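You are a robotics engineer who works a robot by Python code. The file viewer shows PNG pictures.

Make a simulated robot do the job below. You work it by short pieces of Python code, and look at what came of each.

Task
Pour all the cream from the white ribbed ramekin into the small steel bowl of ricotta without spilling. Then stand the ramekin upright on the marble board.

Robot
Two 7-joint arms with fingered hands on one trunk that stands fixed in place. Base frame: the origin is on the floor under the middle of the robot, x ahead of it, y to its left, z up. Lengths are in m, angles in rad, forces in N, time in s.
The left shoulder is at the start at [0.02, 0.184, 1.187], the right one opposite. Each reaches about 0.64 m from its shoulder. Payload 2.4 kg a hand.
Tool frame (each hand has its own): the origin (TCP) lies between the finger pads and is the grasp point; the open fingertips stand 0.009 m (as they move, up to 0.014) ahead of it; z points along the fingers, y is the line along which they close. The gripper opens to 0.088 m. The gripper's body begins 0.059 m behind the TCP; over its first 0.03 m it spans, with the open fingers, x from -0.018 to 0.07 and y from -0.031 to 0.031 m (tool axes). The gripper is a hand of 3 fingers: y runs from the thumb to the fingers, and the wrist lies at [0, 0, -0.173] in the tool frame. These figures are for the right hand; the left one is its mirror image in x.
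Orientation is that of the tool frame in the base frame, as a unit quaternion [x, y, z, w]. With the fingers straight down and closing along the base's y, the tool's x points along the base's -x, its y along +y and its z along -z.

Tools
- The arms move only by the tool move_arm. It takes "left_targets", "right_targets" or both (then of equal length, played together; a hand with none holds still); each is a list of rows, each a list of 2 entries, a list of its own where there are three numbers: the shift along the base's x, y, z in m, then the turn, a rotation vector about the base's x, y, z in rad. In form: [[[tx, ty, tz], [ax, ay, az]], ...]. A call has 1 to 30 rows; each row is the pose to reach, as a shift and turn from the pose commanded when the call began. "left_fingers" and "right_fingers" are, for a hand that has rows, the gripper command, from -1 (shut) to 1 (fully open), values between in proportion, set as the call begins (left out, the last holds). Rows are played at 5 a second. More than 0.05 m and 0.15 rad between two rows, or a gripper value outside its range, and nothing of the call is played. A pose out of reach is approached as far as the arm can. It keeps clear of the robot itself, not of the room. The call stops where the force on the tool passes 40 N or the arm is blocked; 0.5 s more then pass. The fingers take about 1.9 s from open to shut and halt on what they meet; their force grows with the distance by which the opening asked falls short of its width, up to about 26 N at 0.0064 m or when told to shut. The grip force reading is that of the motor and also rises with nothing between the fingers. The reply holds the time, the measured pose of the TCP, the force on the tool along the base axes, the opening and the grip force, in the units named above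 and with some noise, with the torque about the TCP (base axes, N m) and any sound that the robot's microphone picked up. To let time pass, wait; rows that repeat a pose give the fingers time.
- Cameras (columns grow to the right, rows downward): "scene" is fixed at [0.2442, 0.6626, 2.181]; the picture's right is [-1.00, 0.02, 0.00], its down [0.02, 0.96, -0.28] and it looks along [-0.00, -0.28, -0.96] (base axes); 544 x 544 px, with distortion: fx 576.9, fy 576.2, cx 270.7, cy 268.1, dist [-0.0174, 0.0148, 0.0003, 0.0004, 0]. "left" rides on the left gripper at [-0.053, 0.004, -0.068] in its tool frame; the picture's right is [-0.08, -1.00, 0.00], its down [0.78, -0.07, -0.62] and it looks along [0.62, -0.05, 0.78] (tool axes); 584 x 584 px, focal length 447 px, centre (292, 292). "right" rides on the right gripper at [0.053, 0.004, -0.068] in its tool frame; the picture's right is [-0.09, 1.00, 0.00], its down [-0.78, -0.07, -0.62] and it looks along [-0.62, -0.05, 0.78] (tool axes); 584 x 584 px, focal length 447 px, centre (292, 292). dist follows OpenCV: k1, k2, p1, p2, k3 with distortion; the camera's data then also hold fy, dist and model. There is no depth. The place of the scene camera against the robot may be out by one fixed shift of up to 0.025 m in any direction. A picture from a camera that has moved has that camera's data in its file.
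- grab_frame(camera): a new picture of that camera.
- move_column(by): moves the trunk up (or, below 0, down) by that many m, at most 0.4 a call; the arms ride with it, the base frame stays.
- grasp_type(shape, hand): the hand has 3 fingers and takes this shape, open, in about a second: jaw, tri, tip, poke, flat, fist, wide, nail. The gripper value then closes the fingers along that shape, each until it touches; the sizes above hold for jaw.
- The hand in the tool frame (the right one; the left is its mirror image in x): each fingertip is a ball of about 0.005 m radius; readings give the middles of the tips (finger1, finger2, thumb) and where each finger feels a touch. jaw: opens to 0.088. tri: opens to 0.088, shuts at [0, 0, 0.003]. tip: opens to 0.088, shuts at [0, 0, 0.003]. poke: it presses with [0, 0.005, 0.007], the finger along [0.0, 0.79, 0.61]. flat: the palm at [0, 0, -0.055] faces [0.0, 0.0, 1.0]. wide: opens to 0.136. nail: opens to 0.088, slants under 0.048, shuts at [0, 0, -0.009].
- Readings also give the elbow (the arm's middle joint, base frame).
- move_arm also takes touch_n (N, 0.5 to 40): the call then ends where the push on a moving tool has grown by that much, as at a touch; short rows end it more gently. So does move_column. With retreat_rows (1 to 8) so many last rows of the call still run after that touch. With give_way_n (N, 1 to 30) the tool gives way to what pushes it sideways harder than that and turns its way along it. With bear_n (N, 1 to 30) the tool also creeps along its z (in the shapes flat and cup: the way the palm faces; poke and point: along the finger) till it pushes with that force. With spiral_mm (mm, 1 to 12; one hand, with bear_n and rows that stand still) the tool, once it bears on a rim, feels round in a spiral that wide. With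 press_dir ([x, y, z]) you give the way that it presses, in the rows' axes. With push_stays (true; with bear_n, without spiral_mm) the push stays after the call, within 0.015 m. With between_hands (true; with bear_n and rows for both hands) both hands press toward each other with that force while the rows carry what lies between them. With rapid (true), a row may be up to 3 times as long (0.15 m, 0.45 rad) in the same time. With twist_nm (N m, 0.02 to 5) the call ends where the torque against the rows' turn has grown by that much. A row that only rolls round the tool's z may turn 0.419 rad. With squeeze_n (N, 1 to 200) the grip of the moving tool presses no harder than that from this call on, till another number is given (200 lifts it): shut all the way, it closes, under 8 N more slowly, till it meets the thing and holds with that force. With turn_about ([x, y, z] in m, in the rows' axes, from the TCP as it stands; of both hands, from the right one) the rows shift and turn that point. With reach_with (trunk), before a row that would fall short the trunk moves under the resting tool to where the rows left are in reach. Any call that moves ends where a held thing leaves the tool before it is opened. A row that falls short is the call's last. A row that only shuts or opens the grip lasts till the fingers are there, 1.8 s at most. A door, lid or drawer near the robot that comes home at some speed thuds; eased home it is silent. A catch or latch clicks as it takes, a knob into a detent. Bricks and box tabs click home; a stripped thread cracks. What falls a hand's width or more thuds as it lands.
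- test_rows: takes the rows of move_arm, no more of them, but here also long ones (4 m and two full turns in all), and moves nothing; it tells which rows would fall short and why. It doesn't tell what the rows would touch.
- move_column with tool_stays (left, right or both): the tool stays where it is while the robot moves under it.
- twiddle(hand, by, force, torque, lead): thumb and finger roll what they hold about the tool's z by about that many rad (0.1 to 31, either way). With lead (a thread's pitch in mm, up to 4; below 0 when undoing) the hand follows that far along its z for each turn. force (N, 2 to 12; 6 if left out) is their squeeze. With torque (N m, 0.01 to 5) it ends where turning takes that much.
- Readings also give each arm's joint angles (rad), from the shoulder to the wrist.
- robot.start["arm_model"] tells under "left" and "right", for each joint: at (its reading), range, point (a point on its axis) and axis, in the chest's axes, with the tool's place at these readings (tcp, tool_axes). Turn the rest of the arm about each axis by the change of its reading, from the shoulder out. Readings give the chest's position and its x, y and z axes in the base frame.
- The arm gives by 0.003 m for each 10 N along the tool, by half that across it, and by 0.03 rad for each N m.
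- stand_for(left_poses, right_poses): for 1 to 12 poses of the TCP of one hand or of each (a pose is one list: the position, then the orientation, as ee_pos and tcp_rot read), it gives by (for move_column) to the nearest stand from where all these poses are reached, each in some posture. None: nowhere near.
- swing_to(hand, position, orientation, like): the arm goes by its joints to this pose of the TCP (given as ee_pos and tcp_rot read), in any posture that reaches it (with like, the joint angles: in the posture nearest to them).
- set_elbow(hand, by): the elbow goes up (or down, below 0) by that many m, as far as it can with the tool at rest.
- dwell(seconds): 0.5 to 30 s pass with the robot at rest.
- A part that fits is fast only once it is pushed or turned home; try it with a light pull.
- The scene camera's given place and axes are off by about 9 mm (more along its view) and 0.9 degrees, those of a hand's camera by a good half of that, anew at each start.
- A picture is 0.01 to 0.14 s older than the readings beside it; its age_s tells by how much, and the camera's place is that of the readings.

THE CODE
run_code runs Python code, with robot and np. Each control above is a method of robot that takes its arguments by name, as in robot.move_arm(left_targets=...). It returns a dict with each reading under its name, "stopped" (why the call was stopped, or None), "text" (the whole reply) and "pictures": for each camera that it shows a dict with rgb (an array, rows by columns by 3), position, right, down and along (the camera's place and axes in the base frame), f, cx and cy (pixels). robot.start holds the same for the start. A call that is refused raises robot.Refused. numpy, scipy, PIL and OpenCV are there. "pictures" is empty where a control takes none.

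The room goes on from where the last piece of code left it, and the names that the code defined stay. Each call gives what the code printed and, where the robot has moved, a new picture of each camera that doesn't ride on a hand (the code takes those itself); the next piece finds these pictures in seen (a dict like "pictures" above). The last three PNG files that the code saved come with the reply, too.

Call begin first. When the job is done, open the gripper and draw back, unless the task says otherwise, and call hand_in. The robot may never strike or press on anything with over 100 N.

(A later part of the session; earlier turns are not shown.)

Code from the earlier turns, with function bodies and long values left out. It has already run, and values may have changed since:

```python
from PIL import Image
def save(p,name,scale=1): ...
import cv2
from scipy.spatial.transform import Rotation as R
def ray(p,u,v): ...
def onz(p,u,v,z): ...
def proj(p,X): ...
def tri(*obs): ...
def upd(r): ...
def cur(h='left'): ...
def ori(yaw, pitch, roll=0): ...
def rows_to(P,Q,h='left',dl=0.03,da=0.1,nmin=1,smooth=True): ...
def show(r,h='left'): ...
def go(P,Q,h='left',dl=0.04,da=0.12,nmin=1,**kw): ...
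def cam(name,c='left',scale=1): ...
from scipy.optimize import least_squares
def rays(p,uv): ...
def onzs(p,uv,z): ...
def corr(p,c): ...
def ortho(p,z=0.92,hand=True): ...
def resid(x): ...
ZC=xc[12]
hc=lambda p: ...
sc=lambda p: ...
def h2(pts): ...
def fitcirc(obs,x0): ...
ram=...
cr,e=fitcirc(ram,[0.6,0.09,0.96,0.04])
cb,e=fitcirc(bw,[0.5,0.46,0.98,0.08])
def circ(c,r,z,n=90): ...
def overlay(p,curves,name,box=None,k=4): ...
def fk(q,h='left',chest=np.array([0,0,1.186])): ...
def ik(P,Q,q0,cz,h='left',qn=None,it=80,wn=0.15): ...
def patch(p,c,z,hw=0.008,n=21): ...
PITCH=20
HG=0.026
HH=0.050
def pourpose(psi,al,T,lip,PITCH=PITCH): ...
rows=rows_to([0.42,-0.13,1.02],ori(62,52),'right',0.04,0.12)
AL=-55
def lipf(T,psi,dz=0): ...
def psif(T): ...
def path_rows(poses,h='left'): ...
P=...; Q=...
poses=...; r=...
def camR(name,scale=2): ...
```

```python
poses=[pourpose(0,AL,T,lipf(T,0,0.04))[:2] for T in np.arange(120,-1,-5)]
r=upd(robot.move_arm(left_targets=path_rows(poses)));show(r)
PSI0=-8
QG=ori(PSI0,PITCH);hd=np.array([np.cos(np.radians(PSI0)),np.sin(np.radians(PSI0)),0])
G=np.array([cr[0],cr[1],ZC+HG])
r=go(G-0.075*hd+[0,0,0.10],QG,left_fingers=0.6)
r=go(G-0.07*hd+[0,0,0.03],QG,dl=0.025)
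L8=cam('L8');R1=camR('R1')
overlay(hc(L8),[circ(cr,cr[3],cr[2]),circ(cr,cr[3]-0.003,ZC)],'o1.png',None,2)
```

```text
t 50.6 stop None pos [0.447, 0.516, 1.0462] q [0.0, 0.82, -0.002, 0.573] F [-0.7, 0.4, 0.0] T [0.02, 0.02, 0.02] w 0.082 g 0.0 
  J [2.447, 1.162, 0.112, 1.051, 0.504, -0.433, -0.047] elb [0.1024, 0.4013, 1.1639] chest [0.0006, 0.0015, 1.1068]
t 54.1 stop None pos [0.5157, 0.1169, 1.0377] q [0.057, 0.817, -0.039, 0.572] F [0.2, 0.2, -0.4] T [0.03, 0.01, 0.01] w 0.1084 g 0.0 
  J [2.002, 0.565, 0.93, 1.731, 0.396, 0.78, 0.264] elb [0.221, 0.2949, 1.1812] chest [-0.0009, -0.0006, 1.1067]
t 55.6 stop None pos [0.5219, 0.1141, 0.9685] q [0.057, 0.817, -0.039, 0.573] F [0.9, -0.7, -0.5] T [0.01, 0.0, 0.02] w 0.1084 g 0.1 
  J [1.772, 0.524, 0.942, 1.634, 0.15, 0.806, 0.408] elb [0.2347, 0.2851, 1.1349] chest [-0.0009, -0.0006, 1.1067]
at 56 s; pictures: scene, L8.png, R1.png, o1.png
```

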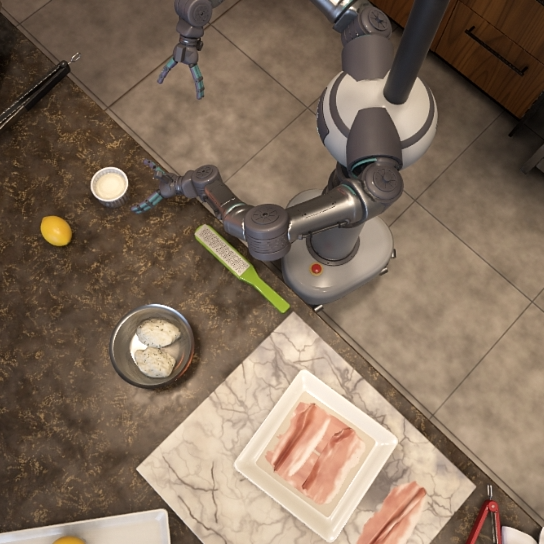

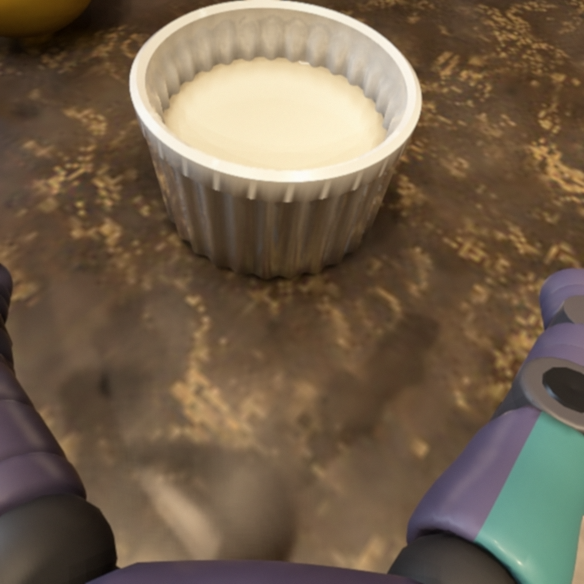

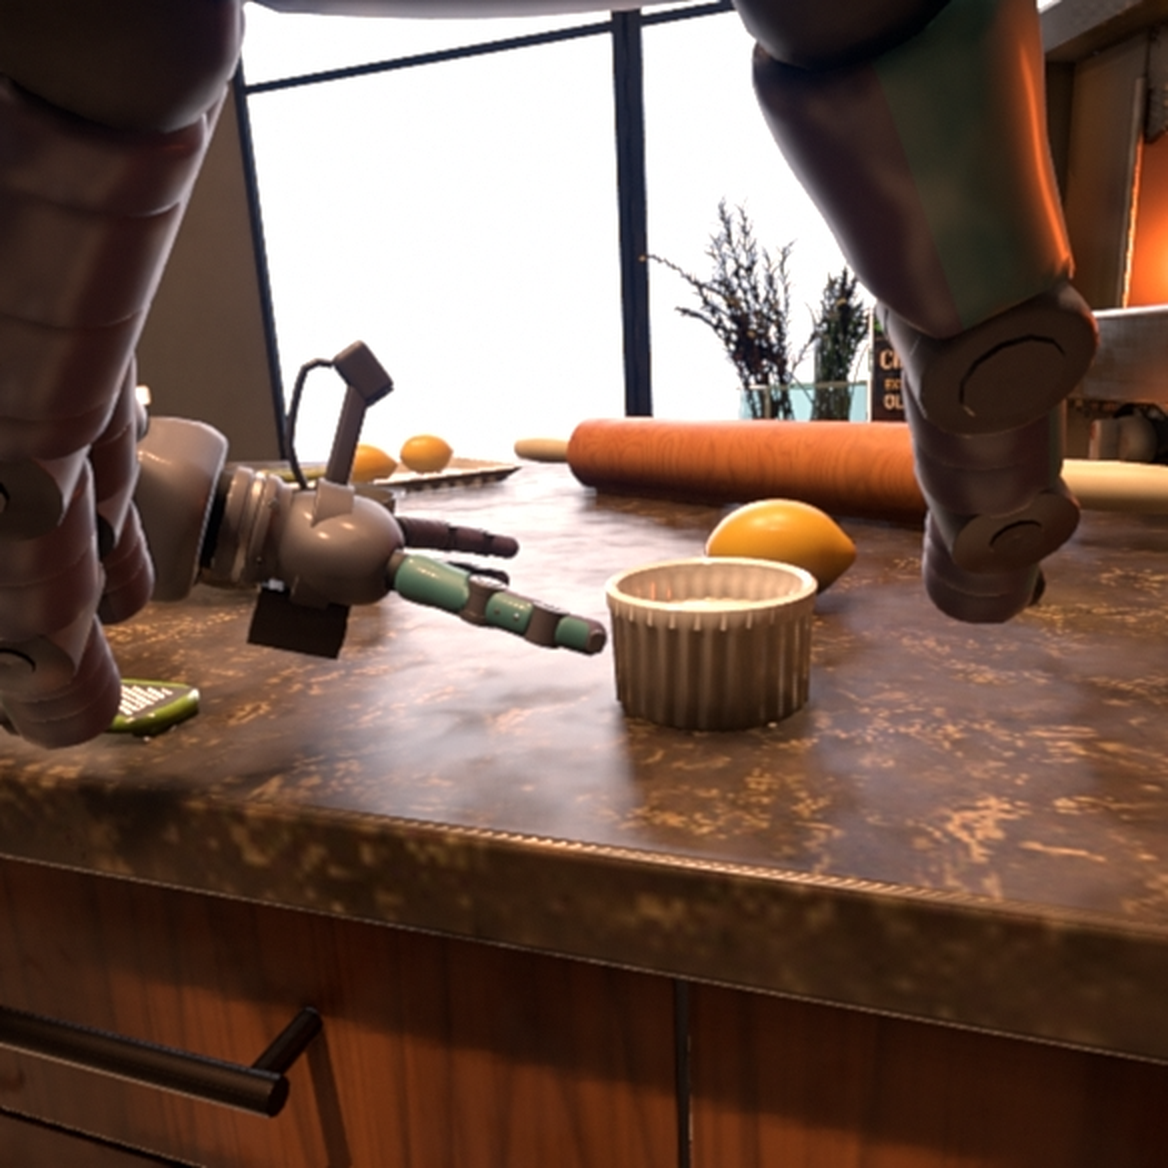

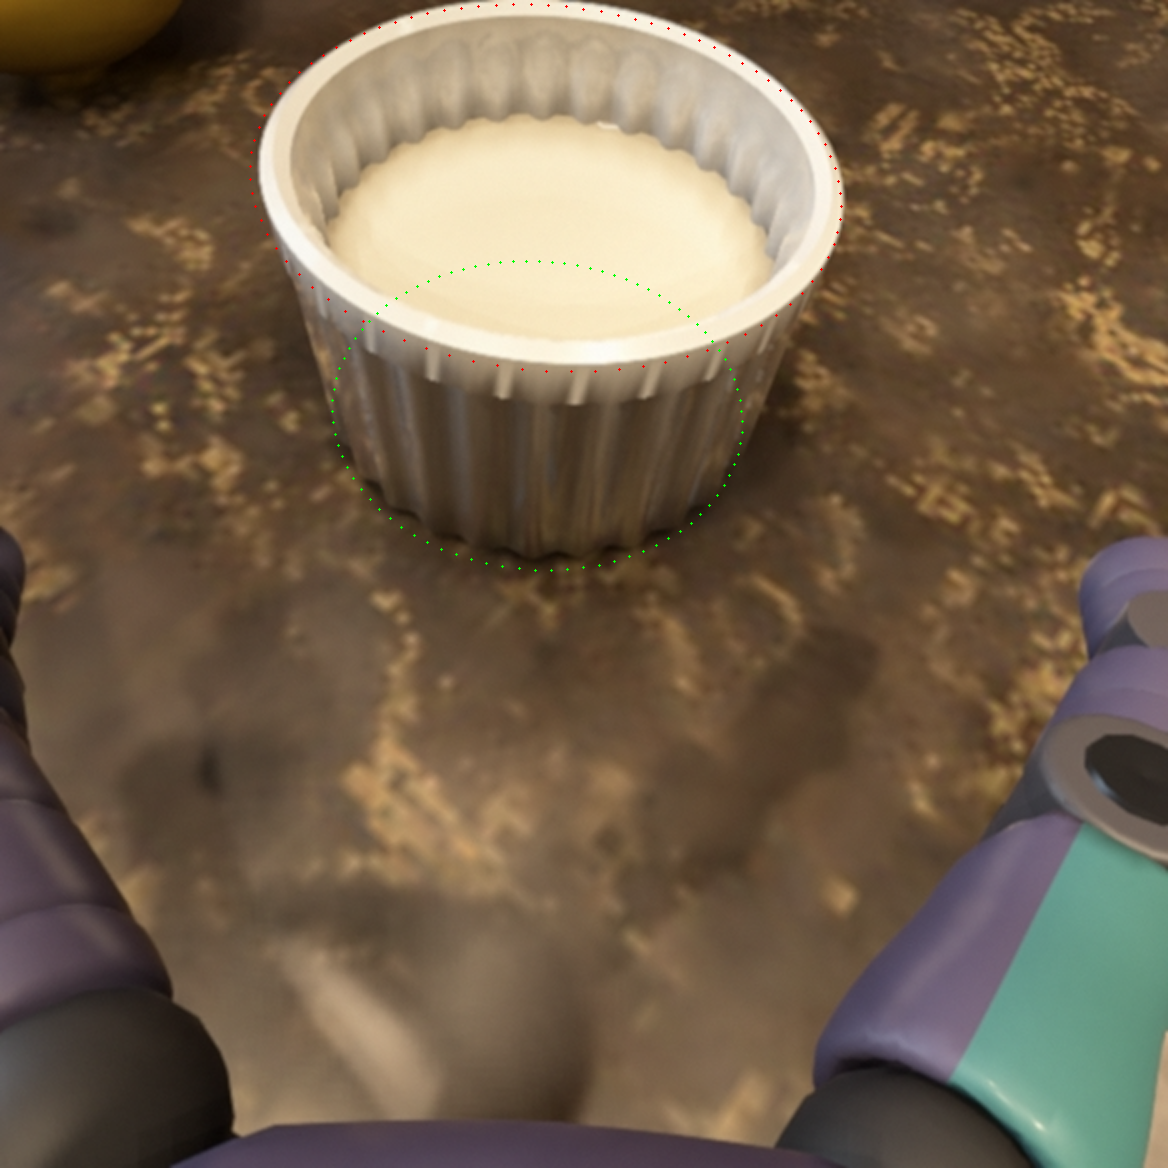

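```python
ram8=(hc(L8),h2([(259,165),(530,0),(845,200),(580,366),(330,297),(770,322),(330,52),(750,58),(430,346)]))
cr2,e=fitcirc(ram+[ram8,ram8],cr);print(cr2,e)
def f8(x): return np.linalg.norm(onzs(ram8[0],ram8[1],cr2[2])[:,:2]-x[:2],axis=1)-x[2]
print(least_squares(f8,[cr[0],cr[1],0.042]).x)
G=np.array([cr2[0],cr2[1],ZC+HG])+0.002*hd
r=go(G-0.035*hd+[0,0,0.008],QG,dl=0.012,touch_n=3)
r=go(G,QG,dl=0.01,touch_n=3)
print(G)
L9=cam('L9',scale=2);R1=camR('R1')
```

```text
[0.5911795  0.10494266 0.96163718 0.04224361] 0.0006293591355942201
[0.59136876 0.10419918 0.04234952]
t 57.9 stop None pos [0.56, 0.1094, 0.9422] q [0.057, 0.817, -0.039, 0.572] F [0.6, -0.3, 0.5] T [0.04, 0.04, 0.0] w 0.1084 g 0.2 
  J [1.651, 0.394, 0.956, 1.314, 0.117, 0.651, 0.438] elb [0.2474, 0.256, 1.1068] chest [-0.0008, -0.0006, 1.1067]
t 59.8 stop None pos [0.5932, 0.1056, 0.9374] q [0.057, 0.817, -0.039, 0.572] F [-0.3, 0.4, -0.9] T [0.0, 0.0, 0.0] w 0.1084 g 0.2 
  J [1.585, 0.258, 0.949, 0.991, 0.171, 0.475, 0.417] elb [0.2585, 0.2255, 1.0954] chest [-0.0008, -0.0007, 1.1067]
[0.59316003 0.10466431 0.93694961]
at 60 s; pictures: scene, L9.png, R1.png
```

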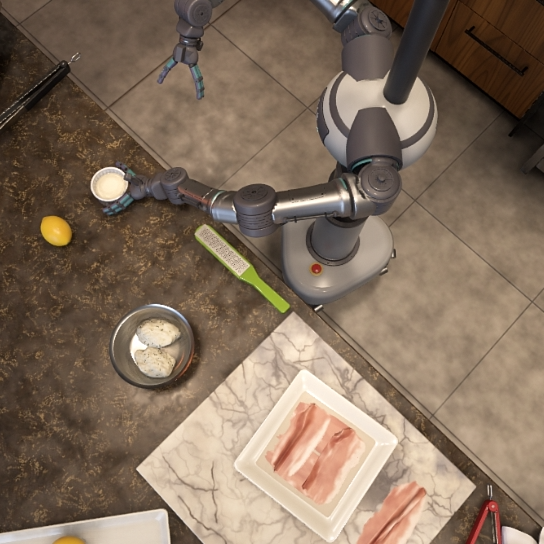

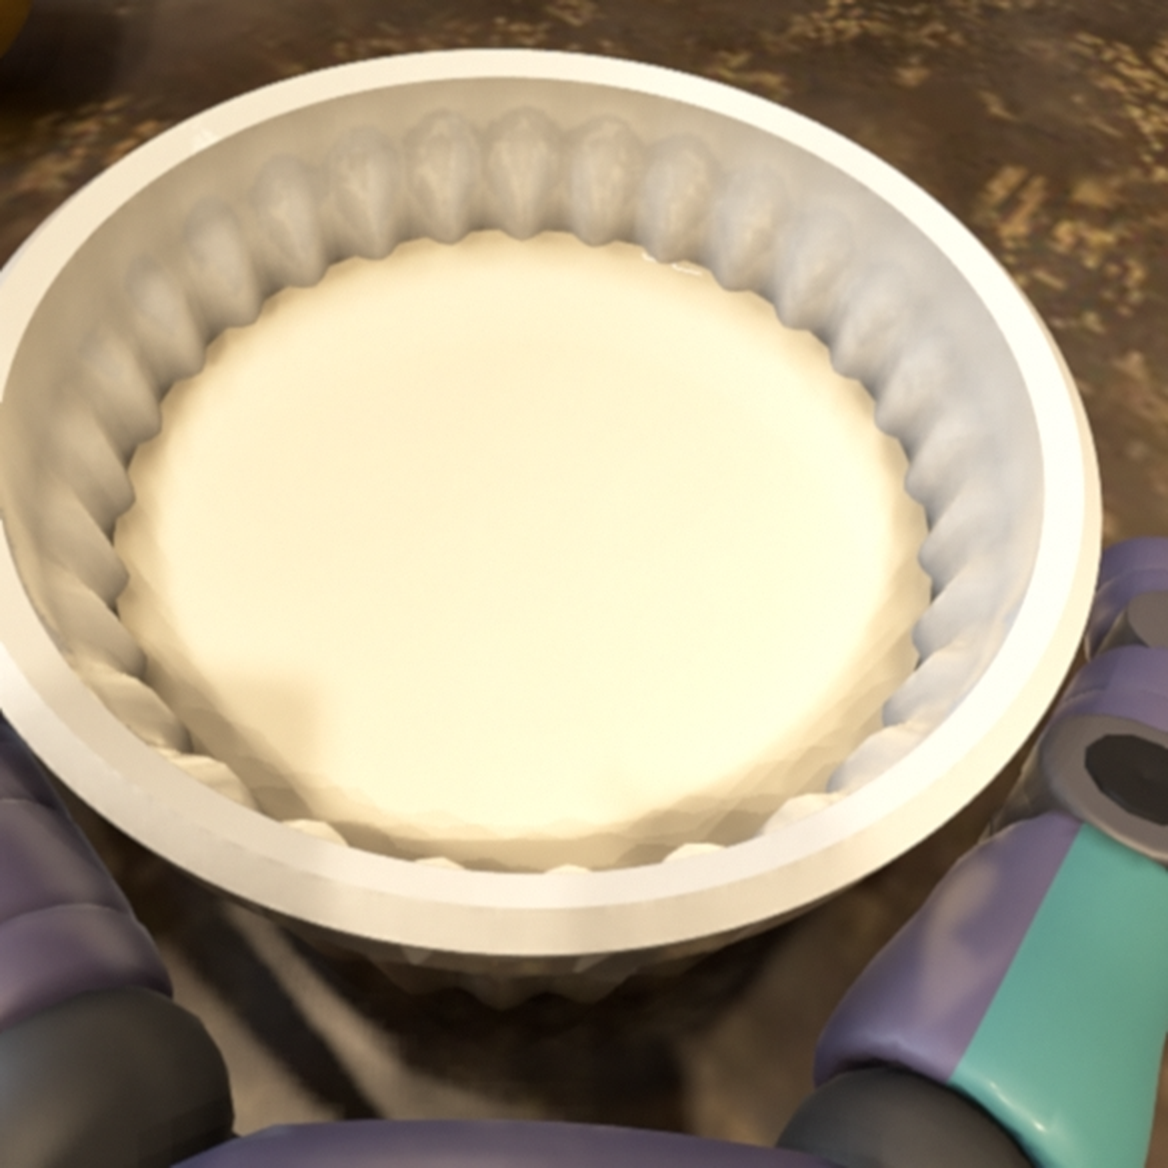

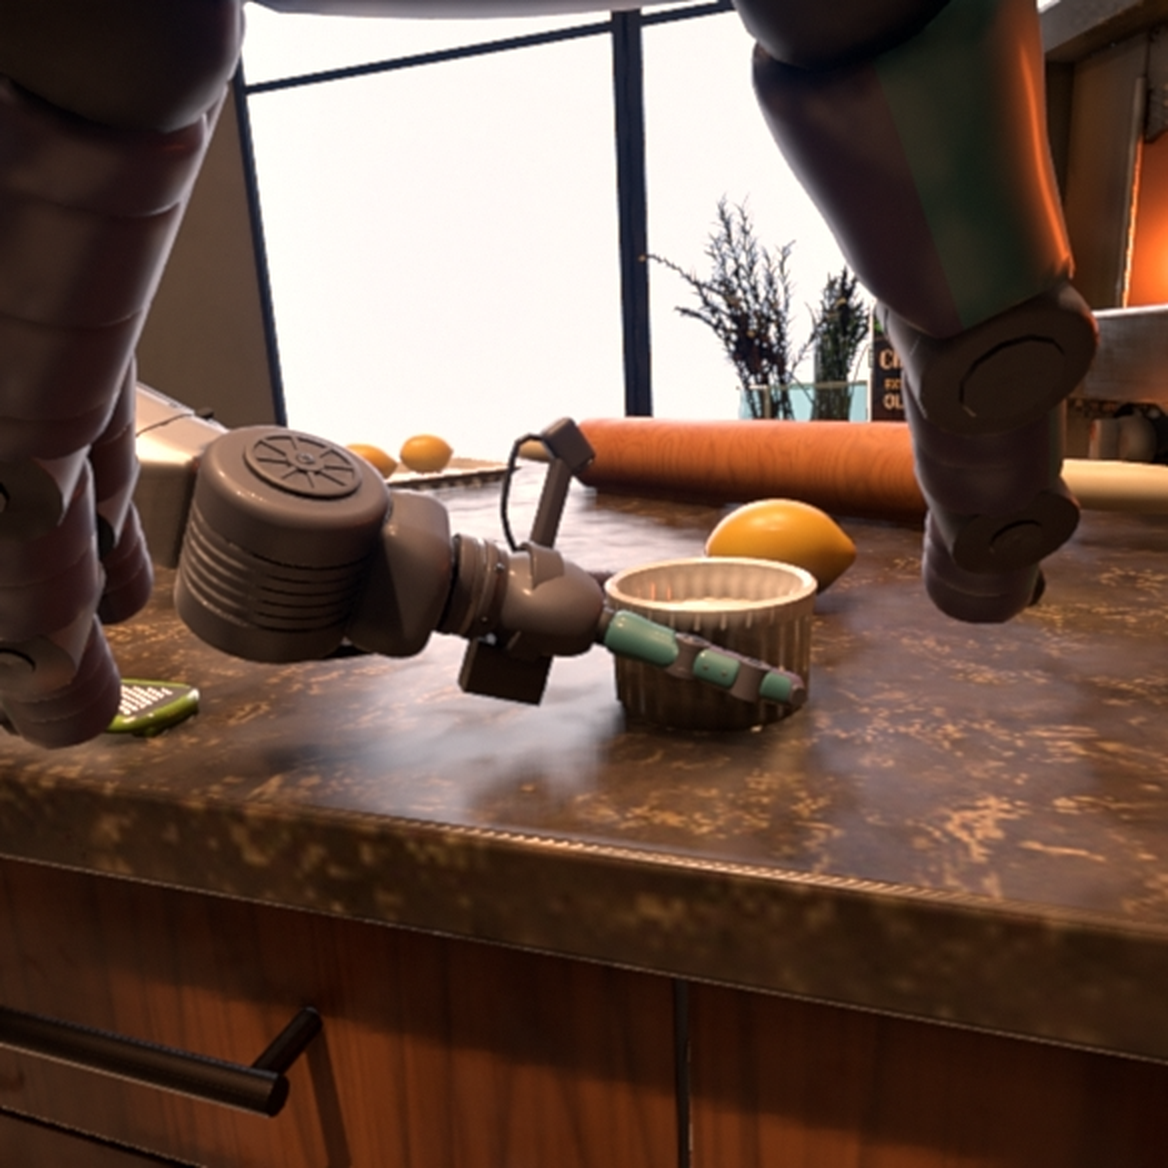

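```python
p=hc(L9)
inner=h2([(500,77),(1044,490),(560,872),(200,160),(850,188),(200,797),(900,762),(2,400)])
outer=h2([(500,48),(1102,515),(560,955),(100,183),(900,170),(100,815),(950,820)])
for z in(0.960,0.9615,0.963):
  for uv,dz in((inner,0),(outer,-0.001)):
    X=onzs(p,uv,z+dz);so=least_squares(lambda x:np.linalg.norm(X[:,:2]-x[:2],axis=1)-x[2],[0.59,0.1,0.04]);P0,Q0=cur()
    print(z,so.x.round(4),so.fun.std().round(4),Q0.inv().apply(np.r_[so.x[:2],P0[2]]-P0).round(4))
r=upd(robot.dwell(seconds=3));show(r);F0=np.array(r['left_contact_force']);T0=np.array(r['left_ft_torque']);print(r['text'])
```

```text
0.96 [0.5926 0.106  0.0384] 0.0005 [ 0.0002  0.0004 -0.0006]
0.96 [0.5944 0.1052 0.0439] 0.0004 [-0.0004 -0.0002  0.0012]
0.9615 [0.5912 0.1062 0.0373] 0.0005 [ 0.0007  0.0003 -0.002 ]
0.9615 [0.5929 0.1054 0.0426] 0.0004 [ 0.0001 -0.0002 -0.0002]
0.963 [0.5897 0.1064 0.0362] 0.0004 [ 0.0012  0.0003 -0.0034]
0.963 [0.5914 0.1056 0.0414] 0.0004 [ 0.0006 -0.0002 -0.0016]
t 62.8 stop None pos [0.5931, 0.1056, 0.9374] q [0.057, 0.817, -0.039, 0.573] F [0.4, 0.7, -0.1] T [-0.01, -0.01, 0.02] w 0.1084 g 0.0 
  J [1.585, 0.258, 0.949, 0.993, 0.171, 0.476, 0.417] elb [0.2585, 0.2255, 1.0954] chest [-0.0008, -0.0006, 1.1067]
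clock: 62.8
left_ee_pos: [0.5931, 0.1056, 0.9374]
left_tcp_rot: [0.057, 0.817, -0.039, 0.573]
left_contact_force: [0.4, 0.7, -0.1]
left_mean force: [-0.13, -0.01, 0.01]
left_ft_torque: [-0.01, -0.01, 0.02]
left_width: 0.1084
left_grasp_force: 0.0
left_shape: wide
left_fingertips: [[-0.0082, 0.0589, -0.0034], [0.0076, 0.0593, -0.0027], [-0.0008, -0.0596, -0.0036]]
left_joint angles: [1.585, 0.258, 0.949, 0.993, 0.171, 0.476, 0.417]
left_elbow: [0.2585, 0.2255, 1.0954]
right_ee_pos: [0.4297, -0.0992, 1.0289]
right_tcp_rot: [-0.527, 0.785, 0.18, 0.272]
right_contact_force: [-0.2, -0.1, -0.7]
right_mean force: [-0.01, -0.1, -0.06]
right_ft_torque: [0.0, -0.01, 0.01]
right_width: 0.0881
right_grasp_force: 0.0
right_shape: jaw
right_fingertips: [[0.0071, 0.0491, 0.0033], [-0.0084, 0.0491, 0.0031], [-0.0007, -0.0499, 0.0034]]
right_joint angles: [1.99, 0.709, 1.166, 1.489, -0.878, -0.906, -2.196]
right_elbow: [0.2047, -0.3208, 1.1752]
trunk travel left (down, up): [-0.32, 0.51]
chest position: [-0.0008, -0.0006, 1.1067]
chest axes: [[1.0, 0.0, -0.0003], [0.0, 1.0, 0.0], [0.0003, 0.0, 1.0]]
at 63 s; pictures: scene
```

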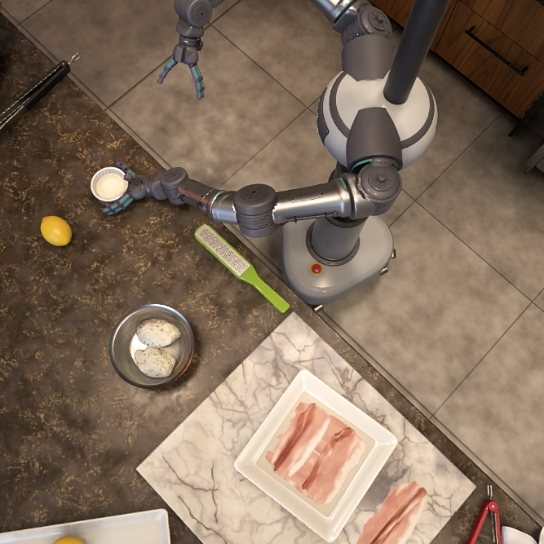

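```python
Z=[[0,0,0],[0,0,0]]
d=(0.0015*hd).tolist()
r=upd(robot.move_arm(left_targets=[[d,[0,0,0]]]*3,left_fingers=0.36));show(r)
r=upd(robot.move_arm(left_targets=[Z]*6,left_fingers=-1,squeeze_n=5));show(r);print(r['left_fingertips'])
r=upd(robot.move_arm(left_targets=[Z]*6,left_fingers=-1,squeeze_n=18));show(r);print(r['text'])
L10=cam('L10',scale=1);R1=camR('R1')
```

```text
t 63.9 stop None pos [0.5944, 0.1052, 0.9376] q [0.057, 0.817, -0.04, 0.573] F [-0.6, 1.3, -0.3] T [0.02, -0.03, -0.01] w 0.0894 g 0.0 
  J [1.581, 0.251, 0.949, 0.977, 0.176, 0.468, 0.415] elb [0.2584, 0.2242, 1.0946] chest [-0.0009, -0.0006, 1.1067]
t 65.2 stop None pos [0.5944, 0.1049, 0.9377] q [0.057, 0.817, -0.039, 0.573] F [0.1, -0.3, 0.6] T [-0.02, -0.01, -0.04] w 0.0818 g 5.0 
  J [1.581, 0.251, 0.949, 0.977, 0.176, 0.468, 0.415] elb [0.2584, 0.2242, 1.0946] chest [-0.0009, -0.0006, 1.1067]
[[-0.0076, 0.0441, 0.0043], [0.0079, 0.0425, 0.0041], [-0.0001, -0.0467, 0.0039]]
t 66.5 stop None pos [0.5944, 0.1049, 0.9376] q [0.056, 0.817, -0.038, 0.573] F [-0.5, 0.5, -0.1] T [0.04, 0.0, -0.01] w 0.0792 g 17.7 
  J [1.581, 0.25, 0.948, 0.977, 0.176, 0.469, 0.415] elb [0.2584, 0.2242, 1.0946] chest [-0.0009, -0.0006, 1.1067]
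clock: 66.5
left_ee_pos: [0.5944, 0.1049, 0.9376]
left_tcp_rot: [0.056, 0.817, -0.038, 0.573]
left_contact_force: [-0.5, 0.5, -0.1]
left_mean force: [-0.57, 0.07, 0.2]
left_ft_torque: [0.04, 0.0, -0.01]
left_width: 0.0792
left_grasp_force: 17.7
left_shape: wide
left_fingertips: [[-0.0087, 0.0437, 0.0039], [0.0079, 0.0425, 0.0041], [-0.0004, -0.0428, 0.0036]]
left_touch: [[-0.0084, 0.0414, -0.0138], [0.007, 0.0388, 0.003], [0.0, -0.0394, -0.0106]]
left_joint angles: [1.581, 0.25, 0.948, 0.977, 0.176, 0.469, 0.415]
left_elbow: [0.2584, 0.2242, 1.0946]
right_ee_pos: [0.4297, -0.0992, 1.0289]
right_tcp_rot: [-0.526, 0.785, 0.18, 0.272]
right_contact_force: [0.1, 0.4, -0.1]
right_mean force: [0.12, -0.17, 0.15]
right_ft_torque: [0.0, 0.0, -0.02]
right_width: 0.0881
right_grasp_force: 0.0
right_shape: jaw
right_fingertips: [[0.0071, 0.0491, 0.0033], [-0.0084, 0.0491, 0.0031], [-0.0007, -0.0499, 0.0034]]
right_joint angles: [1.99, 0.709, 1.166, 1.489, -0.878, -0.906, -2.196]
right_elbow: [0.2047, -0.3208, 1.1752]
left joints allow a turn about the tool's z of: [5.236, -4.014]
trunk travel left (down, up): [-0.32, 0.51]
chest position: [-0.0009, -0.0006, 1.1067]
chest axes: [[1.0, 0.0, -0.0003], [0.0, 1.0, 0.0], [0.0003, 0.0, 1.0]]
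at 67 s; pictures: scene, L10.png, R1.png
```

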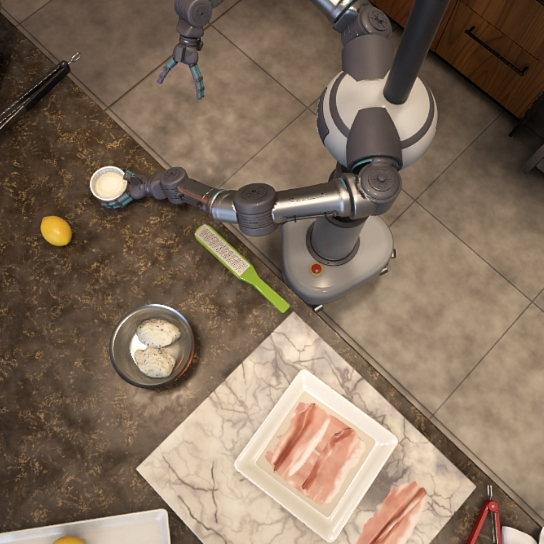

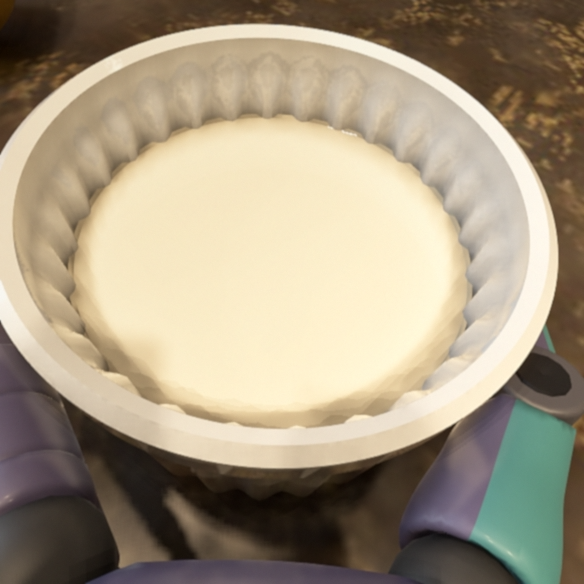

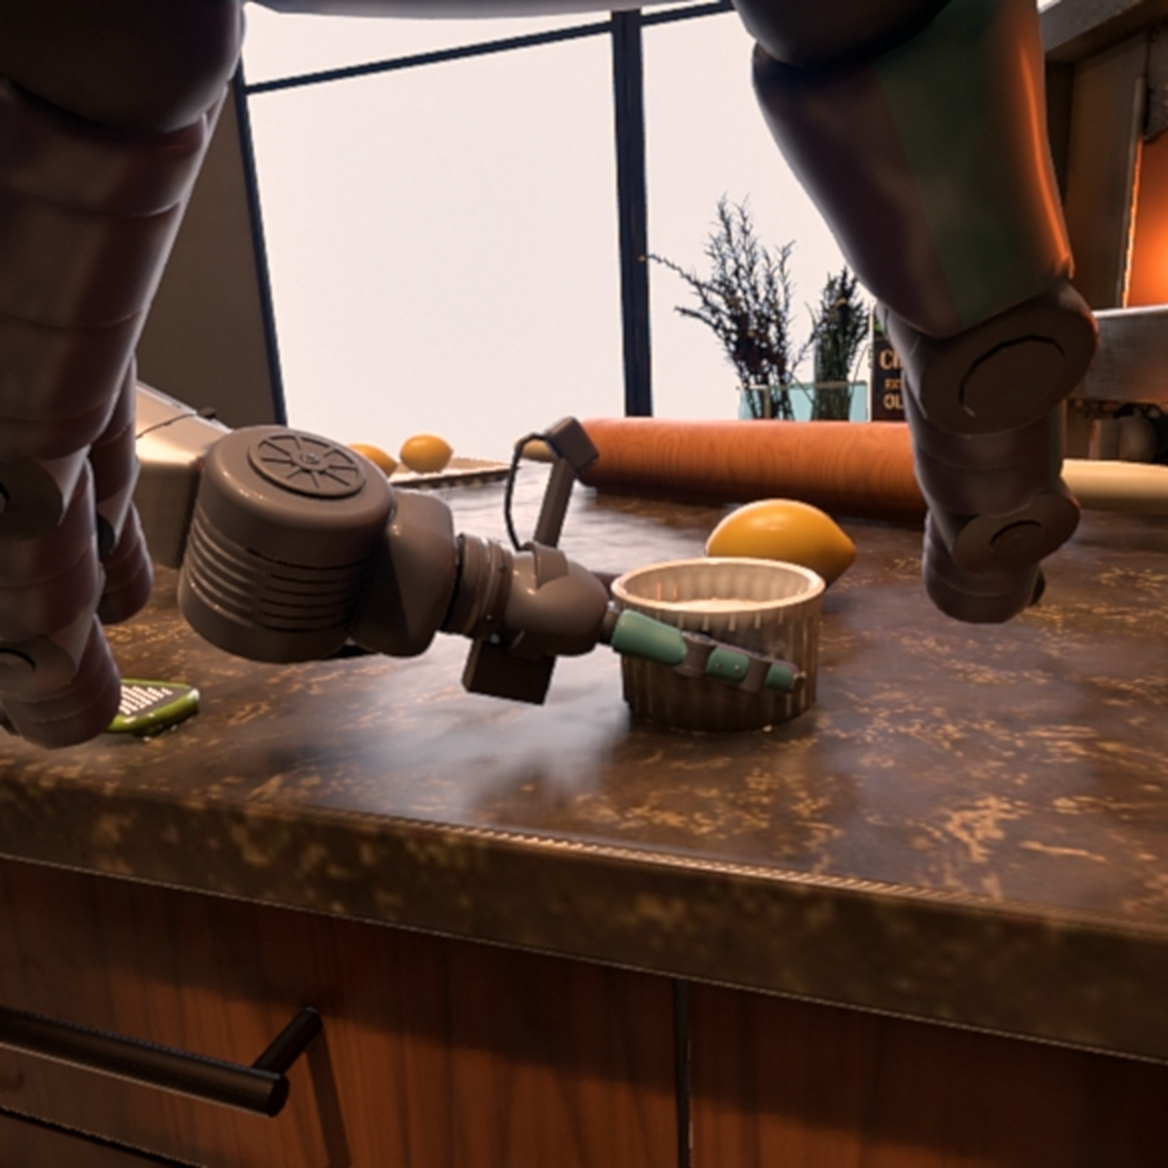

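```python
PG,QGm=cur()
r=go(PG+[0,0,0.010],QGm,nmin=6)
La=cam('La')
r=upd(robot.dwell(seconds=5));show(r);print(r['left_mean force'],r['left_touch'],r['left_fingertips'])
Lb=cam('Lb')
def rimpts(p):
    # inner and outer rim edge along fixed columns/rows, for slip checks
    g=cv2.GaussianBlur(cv2.cvtColor(p['rgb'],cv2.COLOR_RGB2GRAY).astype(float),(0,0),1)
    out=[]
    for u in(150,270,400): out.append(int(np.argmax(np.diff(g[:110,u]))))
    for v in(200,260): out.append(500+int(np.argmin(np.diff(g[v,500:]))))
    for u in(200,280,360): out.append(430+int(np.argmin(np.diff(g[430:500,u]))))
    return out
for p in(L10,La,Lb): print(rimpts(p))
R1=camR('R1')
```

```text
t 67.9 stop None pos [0.594, 0.1037, 0.9472] q [0.057, 0.817, -0.04, 0.572] F [-0.2, -0.2, -2.0] T [0.03, -0.02, -0.02] w 0.0794 g 17.5 
  J [1.616, 0.257, 0.935, 1.005, 0.213, 0.473, 0.398] elb [0.2573, 0.223, 1.1026] chest [-0.0006, -0.0006, 1.1067]
t 72.9 stop None pos [0.5941, 0.1037, 0.9471] q [0.057, 0.817, -0.04, 0.572] F [-0.2, -0.3, -3.0] T [0.01, -0.01, -0.01] w 0.0789 g 18.3 
  J [1.614, 0.257, 0.935, 1.004, 0.213, 0.471, 0.398] elb [0.2573, 0.223, 1.1026] chest [-0.0006, -0.0006, 1.1067]
[-0.05, 0.04, -2.42] [[-0.0078, 0.0404, -0.0133], [0.0061, 0.0381, 0.0032], [-0.0002, -0.04, -0.0113]] [[-0.0087, 0.0436, 0.0041], [0.0078, 0.0411, 0.0042], [-0.0007, -0.0439, 0.0036]]
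[39, 23, 52, 548, 557, 459, 468, 459]
[42, 26, 55, 547, 557, 454, 463, 455]
[44, 27, 53, 553, 563, 453, 463, 457]
at 73 s; pictures: scene, La.png, Lb.png, R1.png
```

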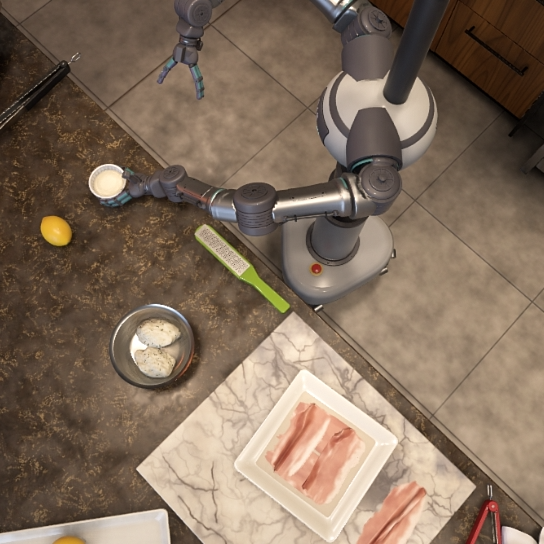

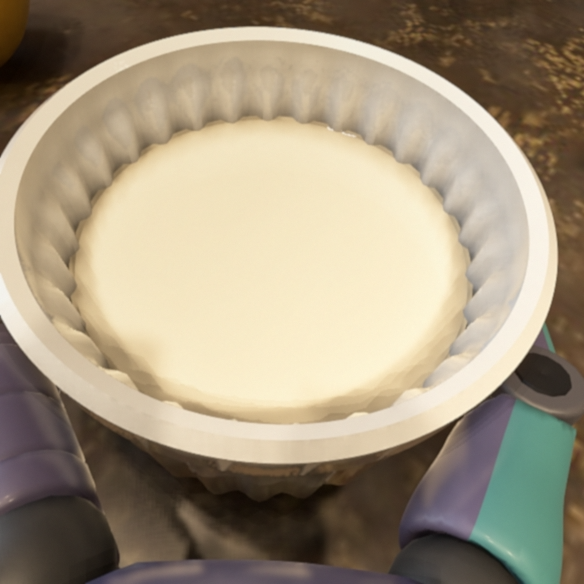

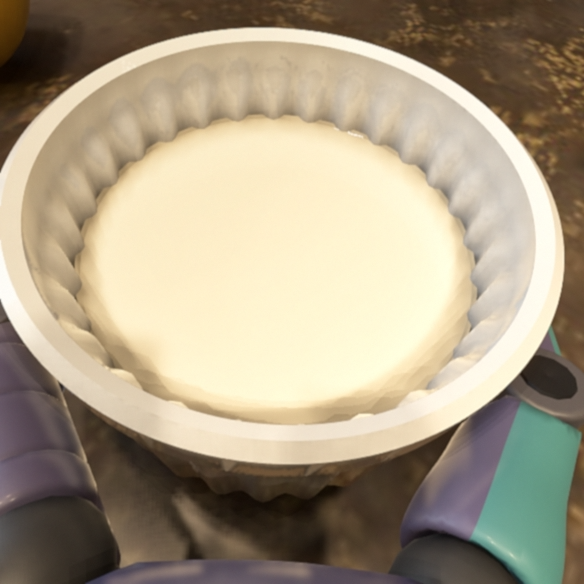

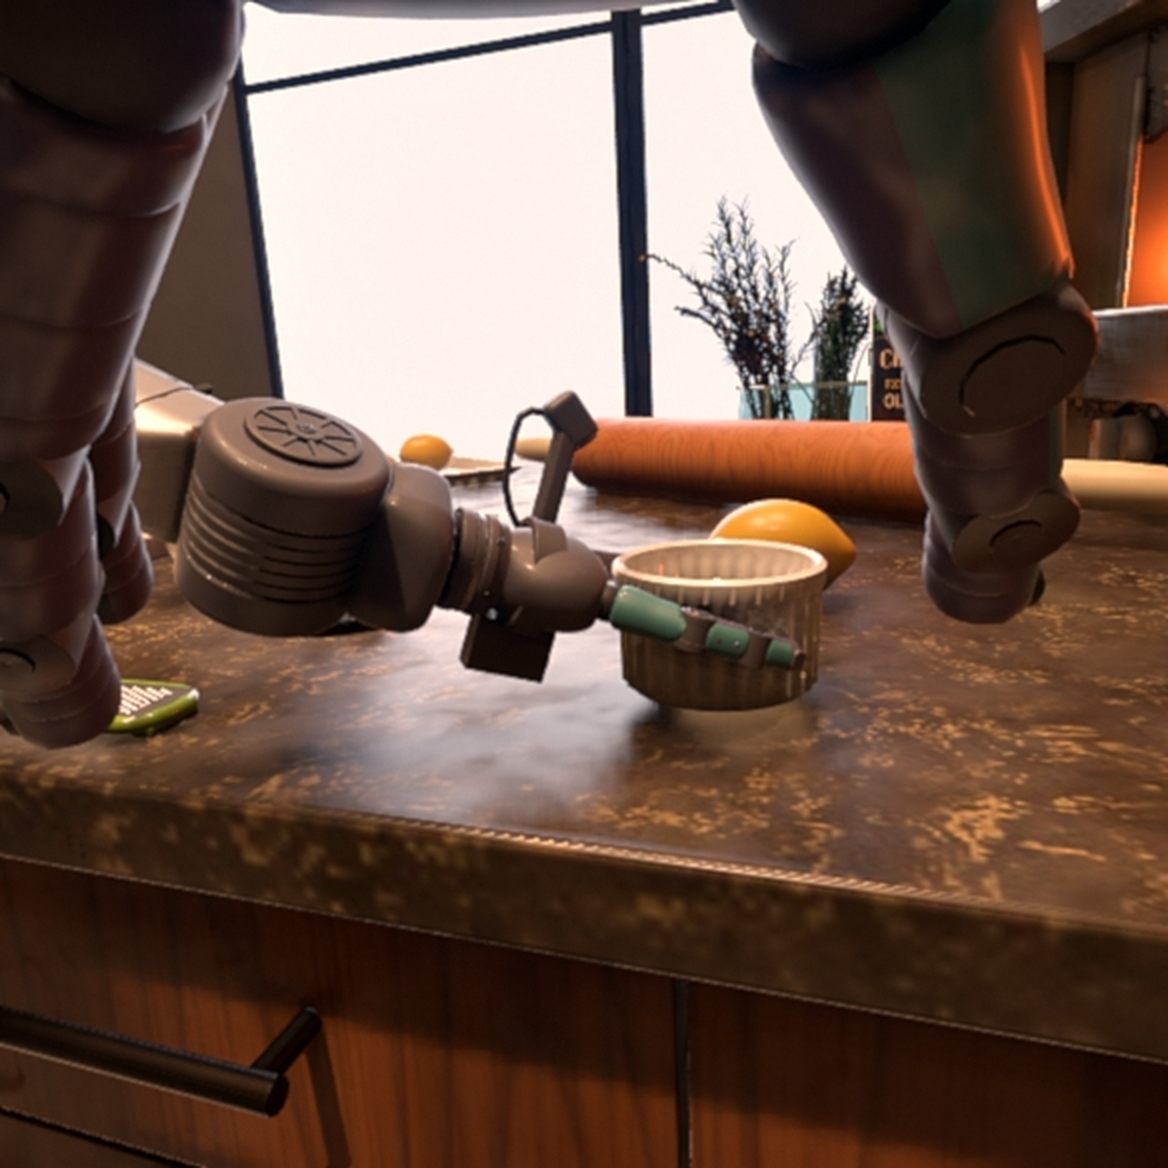

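```python
for k in range(4):
    r=upd(robot.dwell(seconds=5));Lb=cam('Lb');print(rimpts(Lb),r['left_mean force'],r['left_width'],r['left_grasp_force'],r['left_touch'],r['left_fingertips'])
```

```text
[43, 26, 53, 552, 562, 456, 466, 459] [0.08, -0.02, -2.33] 0.078 17.9 [[-0.0084, 0.0393, -0.0141], [0.007, 0.0384, 0.0032], [0.0004, -0.0401, -0.0126]] [[-0.0087, 0.0436, 0.0041], [0.0078, 0.0411, 0.0042], [-0.0007, -0.0439, 0.0036]]
[43, 26, 53, 552, 562, 456, 466, 459] [-0.05, -0.18, -2.37] 0.078 17.9 [[-0.0079, 0.0399, -0.0138], [0.0072, 0.0381, 0.0024], [0.0003, -0.0398, -0.0114]] [[-0.0087, 0.0436, 0.0041], [0.0078, 0.0411, 0.0042], [-0.0007, -0.0439, 0.0036]]
[43, 26, 53, 552, 562, 457, 467, 460] [0.05, -0.14, -2.4] 0.0779 17.7 [[-0.0087, 0.0401, -0.014], [0.0073, 0.038, 0.0032], [-0.0002, -0.04, -0.0118]] [[-0.0087, 0.0436, 0.0041], [0.0078, 0.0411, 0.0042], [-0.0007, -0.0439, 0.0036]]
[43, 25, 52, 552, 562, 457, 467, 460] [0.0, -0.2, -2.46] 0.0779 18.5 [[-0.008, 0.0402, -0.0133], [0.0072, 0.0379, 0.0032], [-0.0001, -0.039, -0.0122]] [[-0.0087, 0.0436, 0.0041], [0.0078, 0.0411, 0.0042], [-0.0007, -0.0439, 0.0036]]
at 93 s; pictures: scene, Lb.png
```

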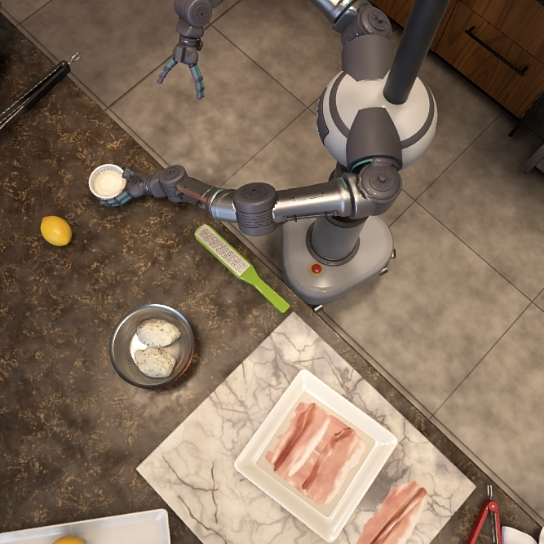

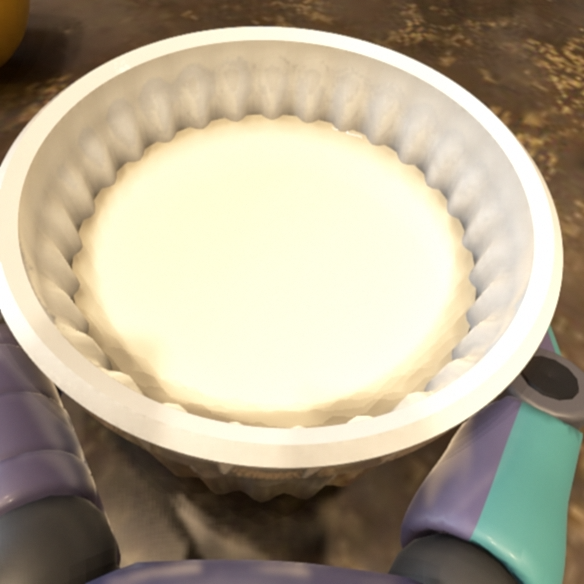

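```python
def slow(P,Q,n,h='left',**kw):
    p0,q0=cur(h);dp=np.array(P)-p0;rv=(Q*q0.inv()).as_rotvec()
    t=np.arange(1,n+1)/n;t=10*t**3-15*t**4+6*t**5
    rows=[[(dp*a).tolist(),(rv*a).tolist()] for a in t]
    r=upd(robot.move_arm(**{h+'_targets':rows},**kw));show(r,h)
    if 'out of reach' in r['text'] or 'sound' in r['text']: print(r['text'])
    return r
r=slow([0.575,0.12,1.035],QG,16);print(rimpts(cam('La')))
P,Q,_=pourpose(0,AL,0,lipf(0,0,0.025))
mid=(cur()[0]+P)/2
r=slow(mid,ori(-4,PITCH),20);print(rimpts(cam('La')))
r=slow(P,Q,20);La=cam('La');print(rimpts(La),r['left_touch'])
```

```text
t 96.2 stop None pos [0.5754, 0.1216, 1.0352] q [0.057, 0.817, -0.04, 0.572] F [0.1, -0.4, -1.6] T [-0.01, 0.0, 0.0] w 0.0776 g 17.9 
  J [1.929, 0.4, 0.881, 1.316, 0.494, 0.525, 0.209] elb [0.2387, 0.2607, 1.1722] chest [-0.0006, -0.0006, 1.1066]
[66, 50, 69, 549, 531, 461, 482, 471]
t 100.7 stop None pos [0.5123, 0.3199, 1.0338] q [0.029, 0.817, -0.021, 0.575] F [-0.2, 0.6, -2.1] T [0.0, 0.01, -0.01] w 0.077 g 18.4 
  J [2.155, 1.04, 0.684, 1.588, 0.302, 0.276, 0.096] elb [0.1411, 0.3826, 1.1633] chest [-0.0007, -0.0004, 1.1066]
[65, 49, 55, 549, 532, 461, 482, 471]
t 105.0 stop None pos [0.4443, 0.515, 1.033] q [-0.001, 0.82, -0.002, 0.572] F [0.2, 0.0, -2.0] T [0.0, 0.03, -0.01] w 0.0769 g 17.7 
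  J [2.412, 1.239, 0.236, 1.08, 0.325, -0.389, 0.026] elb [0.0949, 0.4066, 1.1533] chest [-0.0008, -0.0003, 1.1066]
[66, 50, 69, 548, 529, 461, 493, 460] [[-0.0077, 0.0401, 0.0017], [0.0063, 0.0365, 0.0042], [0.0001, -0.0399, -0.0027]]
at 105 s; pictures: scene, La.png
```

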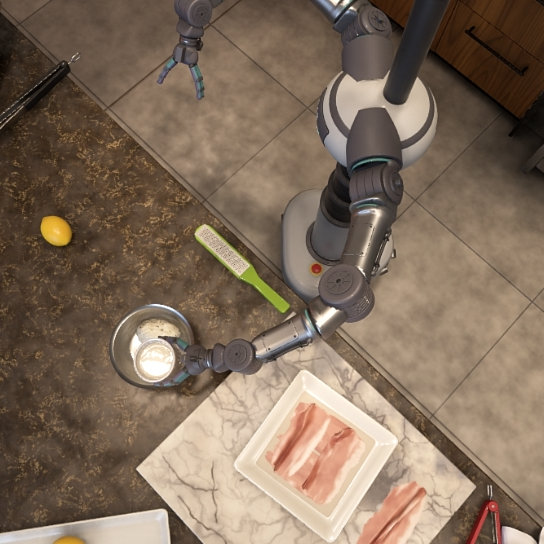

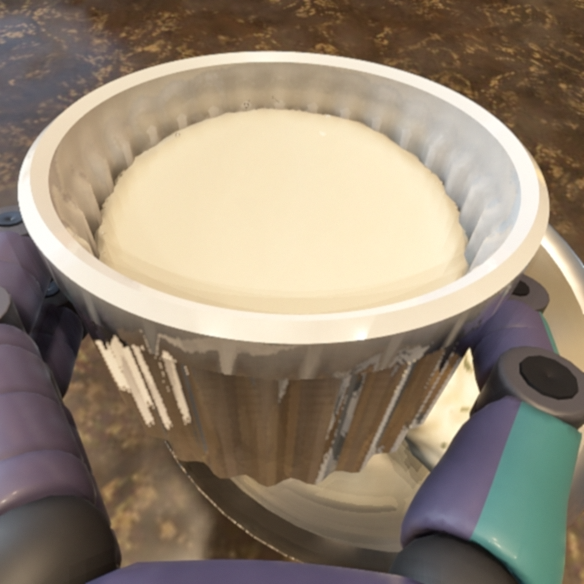

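```python
def fitpose(p,sets,x0=None):
    # sets: list of (uv, radius, depth under rim); returns rim centre and axis (base frame)
    P0,Q0=cur()
    def f(x):
        c=x[:3];n=Q0.apply(R.from_rotvec([0,x[3],x[4]]).apply([-1,0,0]));out=[]
        for uv,rad,dz in sets:
            d=rays(p,uv);o=p['position'];cc=c-dz*n
            X=o+d*(((cc-o)@n)/(d@n))[:,None];out.append(np.linalg.norm(X-cc,axis=1)-rad)
        return np.concatenate(out)
    so=least_squares(f,np.r_[P0+Q0.apply([-0.024,0,0]),0,0] if x0 is None else x0)
    x=so.x;n=Q0.apply(R.from_rotvec([0,x[3],x[4]]).apply([-1,0,0]))
    return x[:3],n,so.fun.std()
Image.fromarray(La['rgb']).resize((1168,1168),Image.LANCZOS).save('La2.png')
r=upd(robot.dwell(seconds=3));print(r['left_mean force'],r['left_width'],r['left_grasp_force'],r['left_touch'],r['left_fingertips'])
Lb=cam('Lb',scale=2);R1=camR('R1');save(robot.grab_frame(camera='scene')['pictures']['scene'],'S.png',2)
```

```text
[-0.02, 0.25, -2.51] 0.0769 17.7 [[-0.0081, 0.0391, 0.0017], [0.0065, 0.0374, 0.0032], [0.0002, -0.0396, -0.0033]] [[-0.0072, 0.0421, 0.0036], [0.0075, 0.0397, 0.0047], [-0.0007, -0.0439, 0.0036]]
at 109 s; pictures: scene, Lb.png, R1.png, S.png
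```

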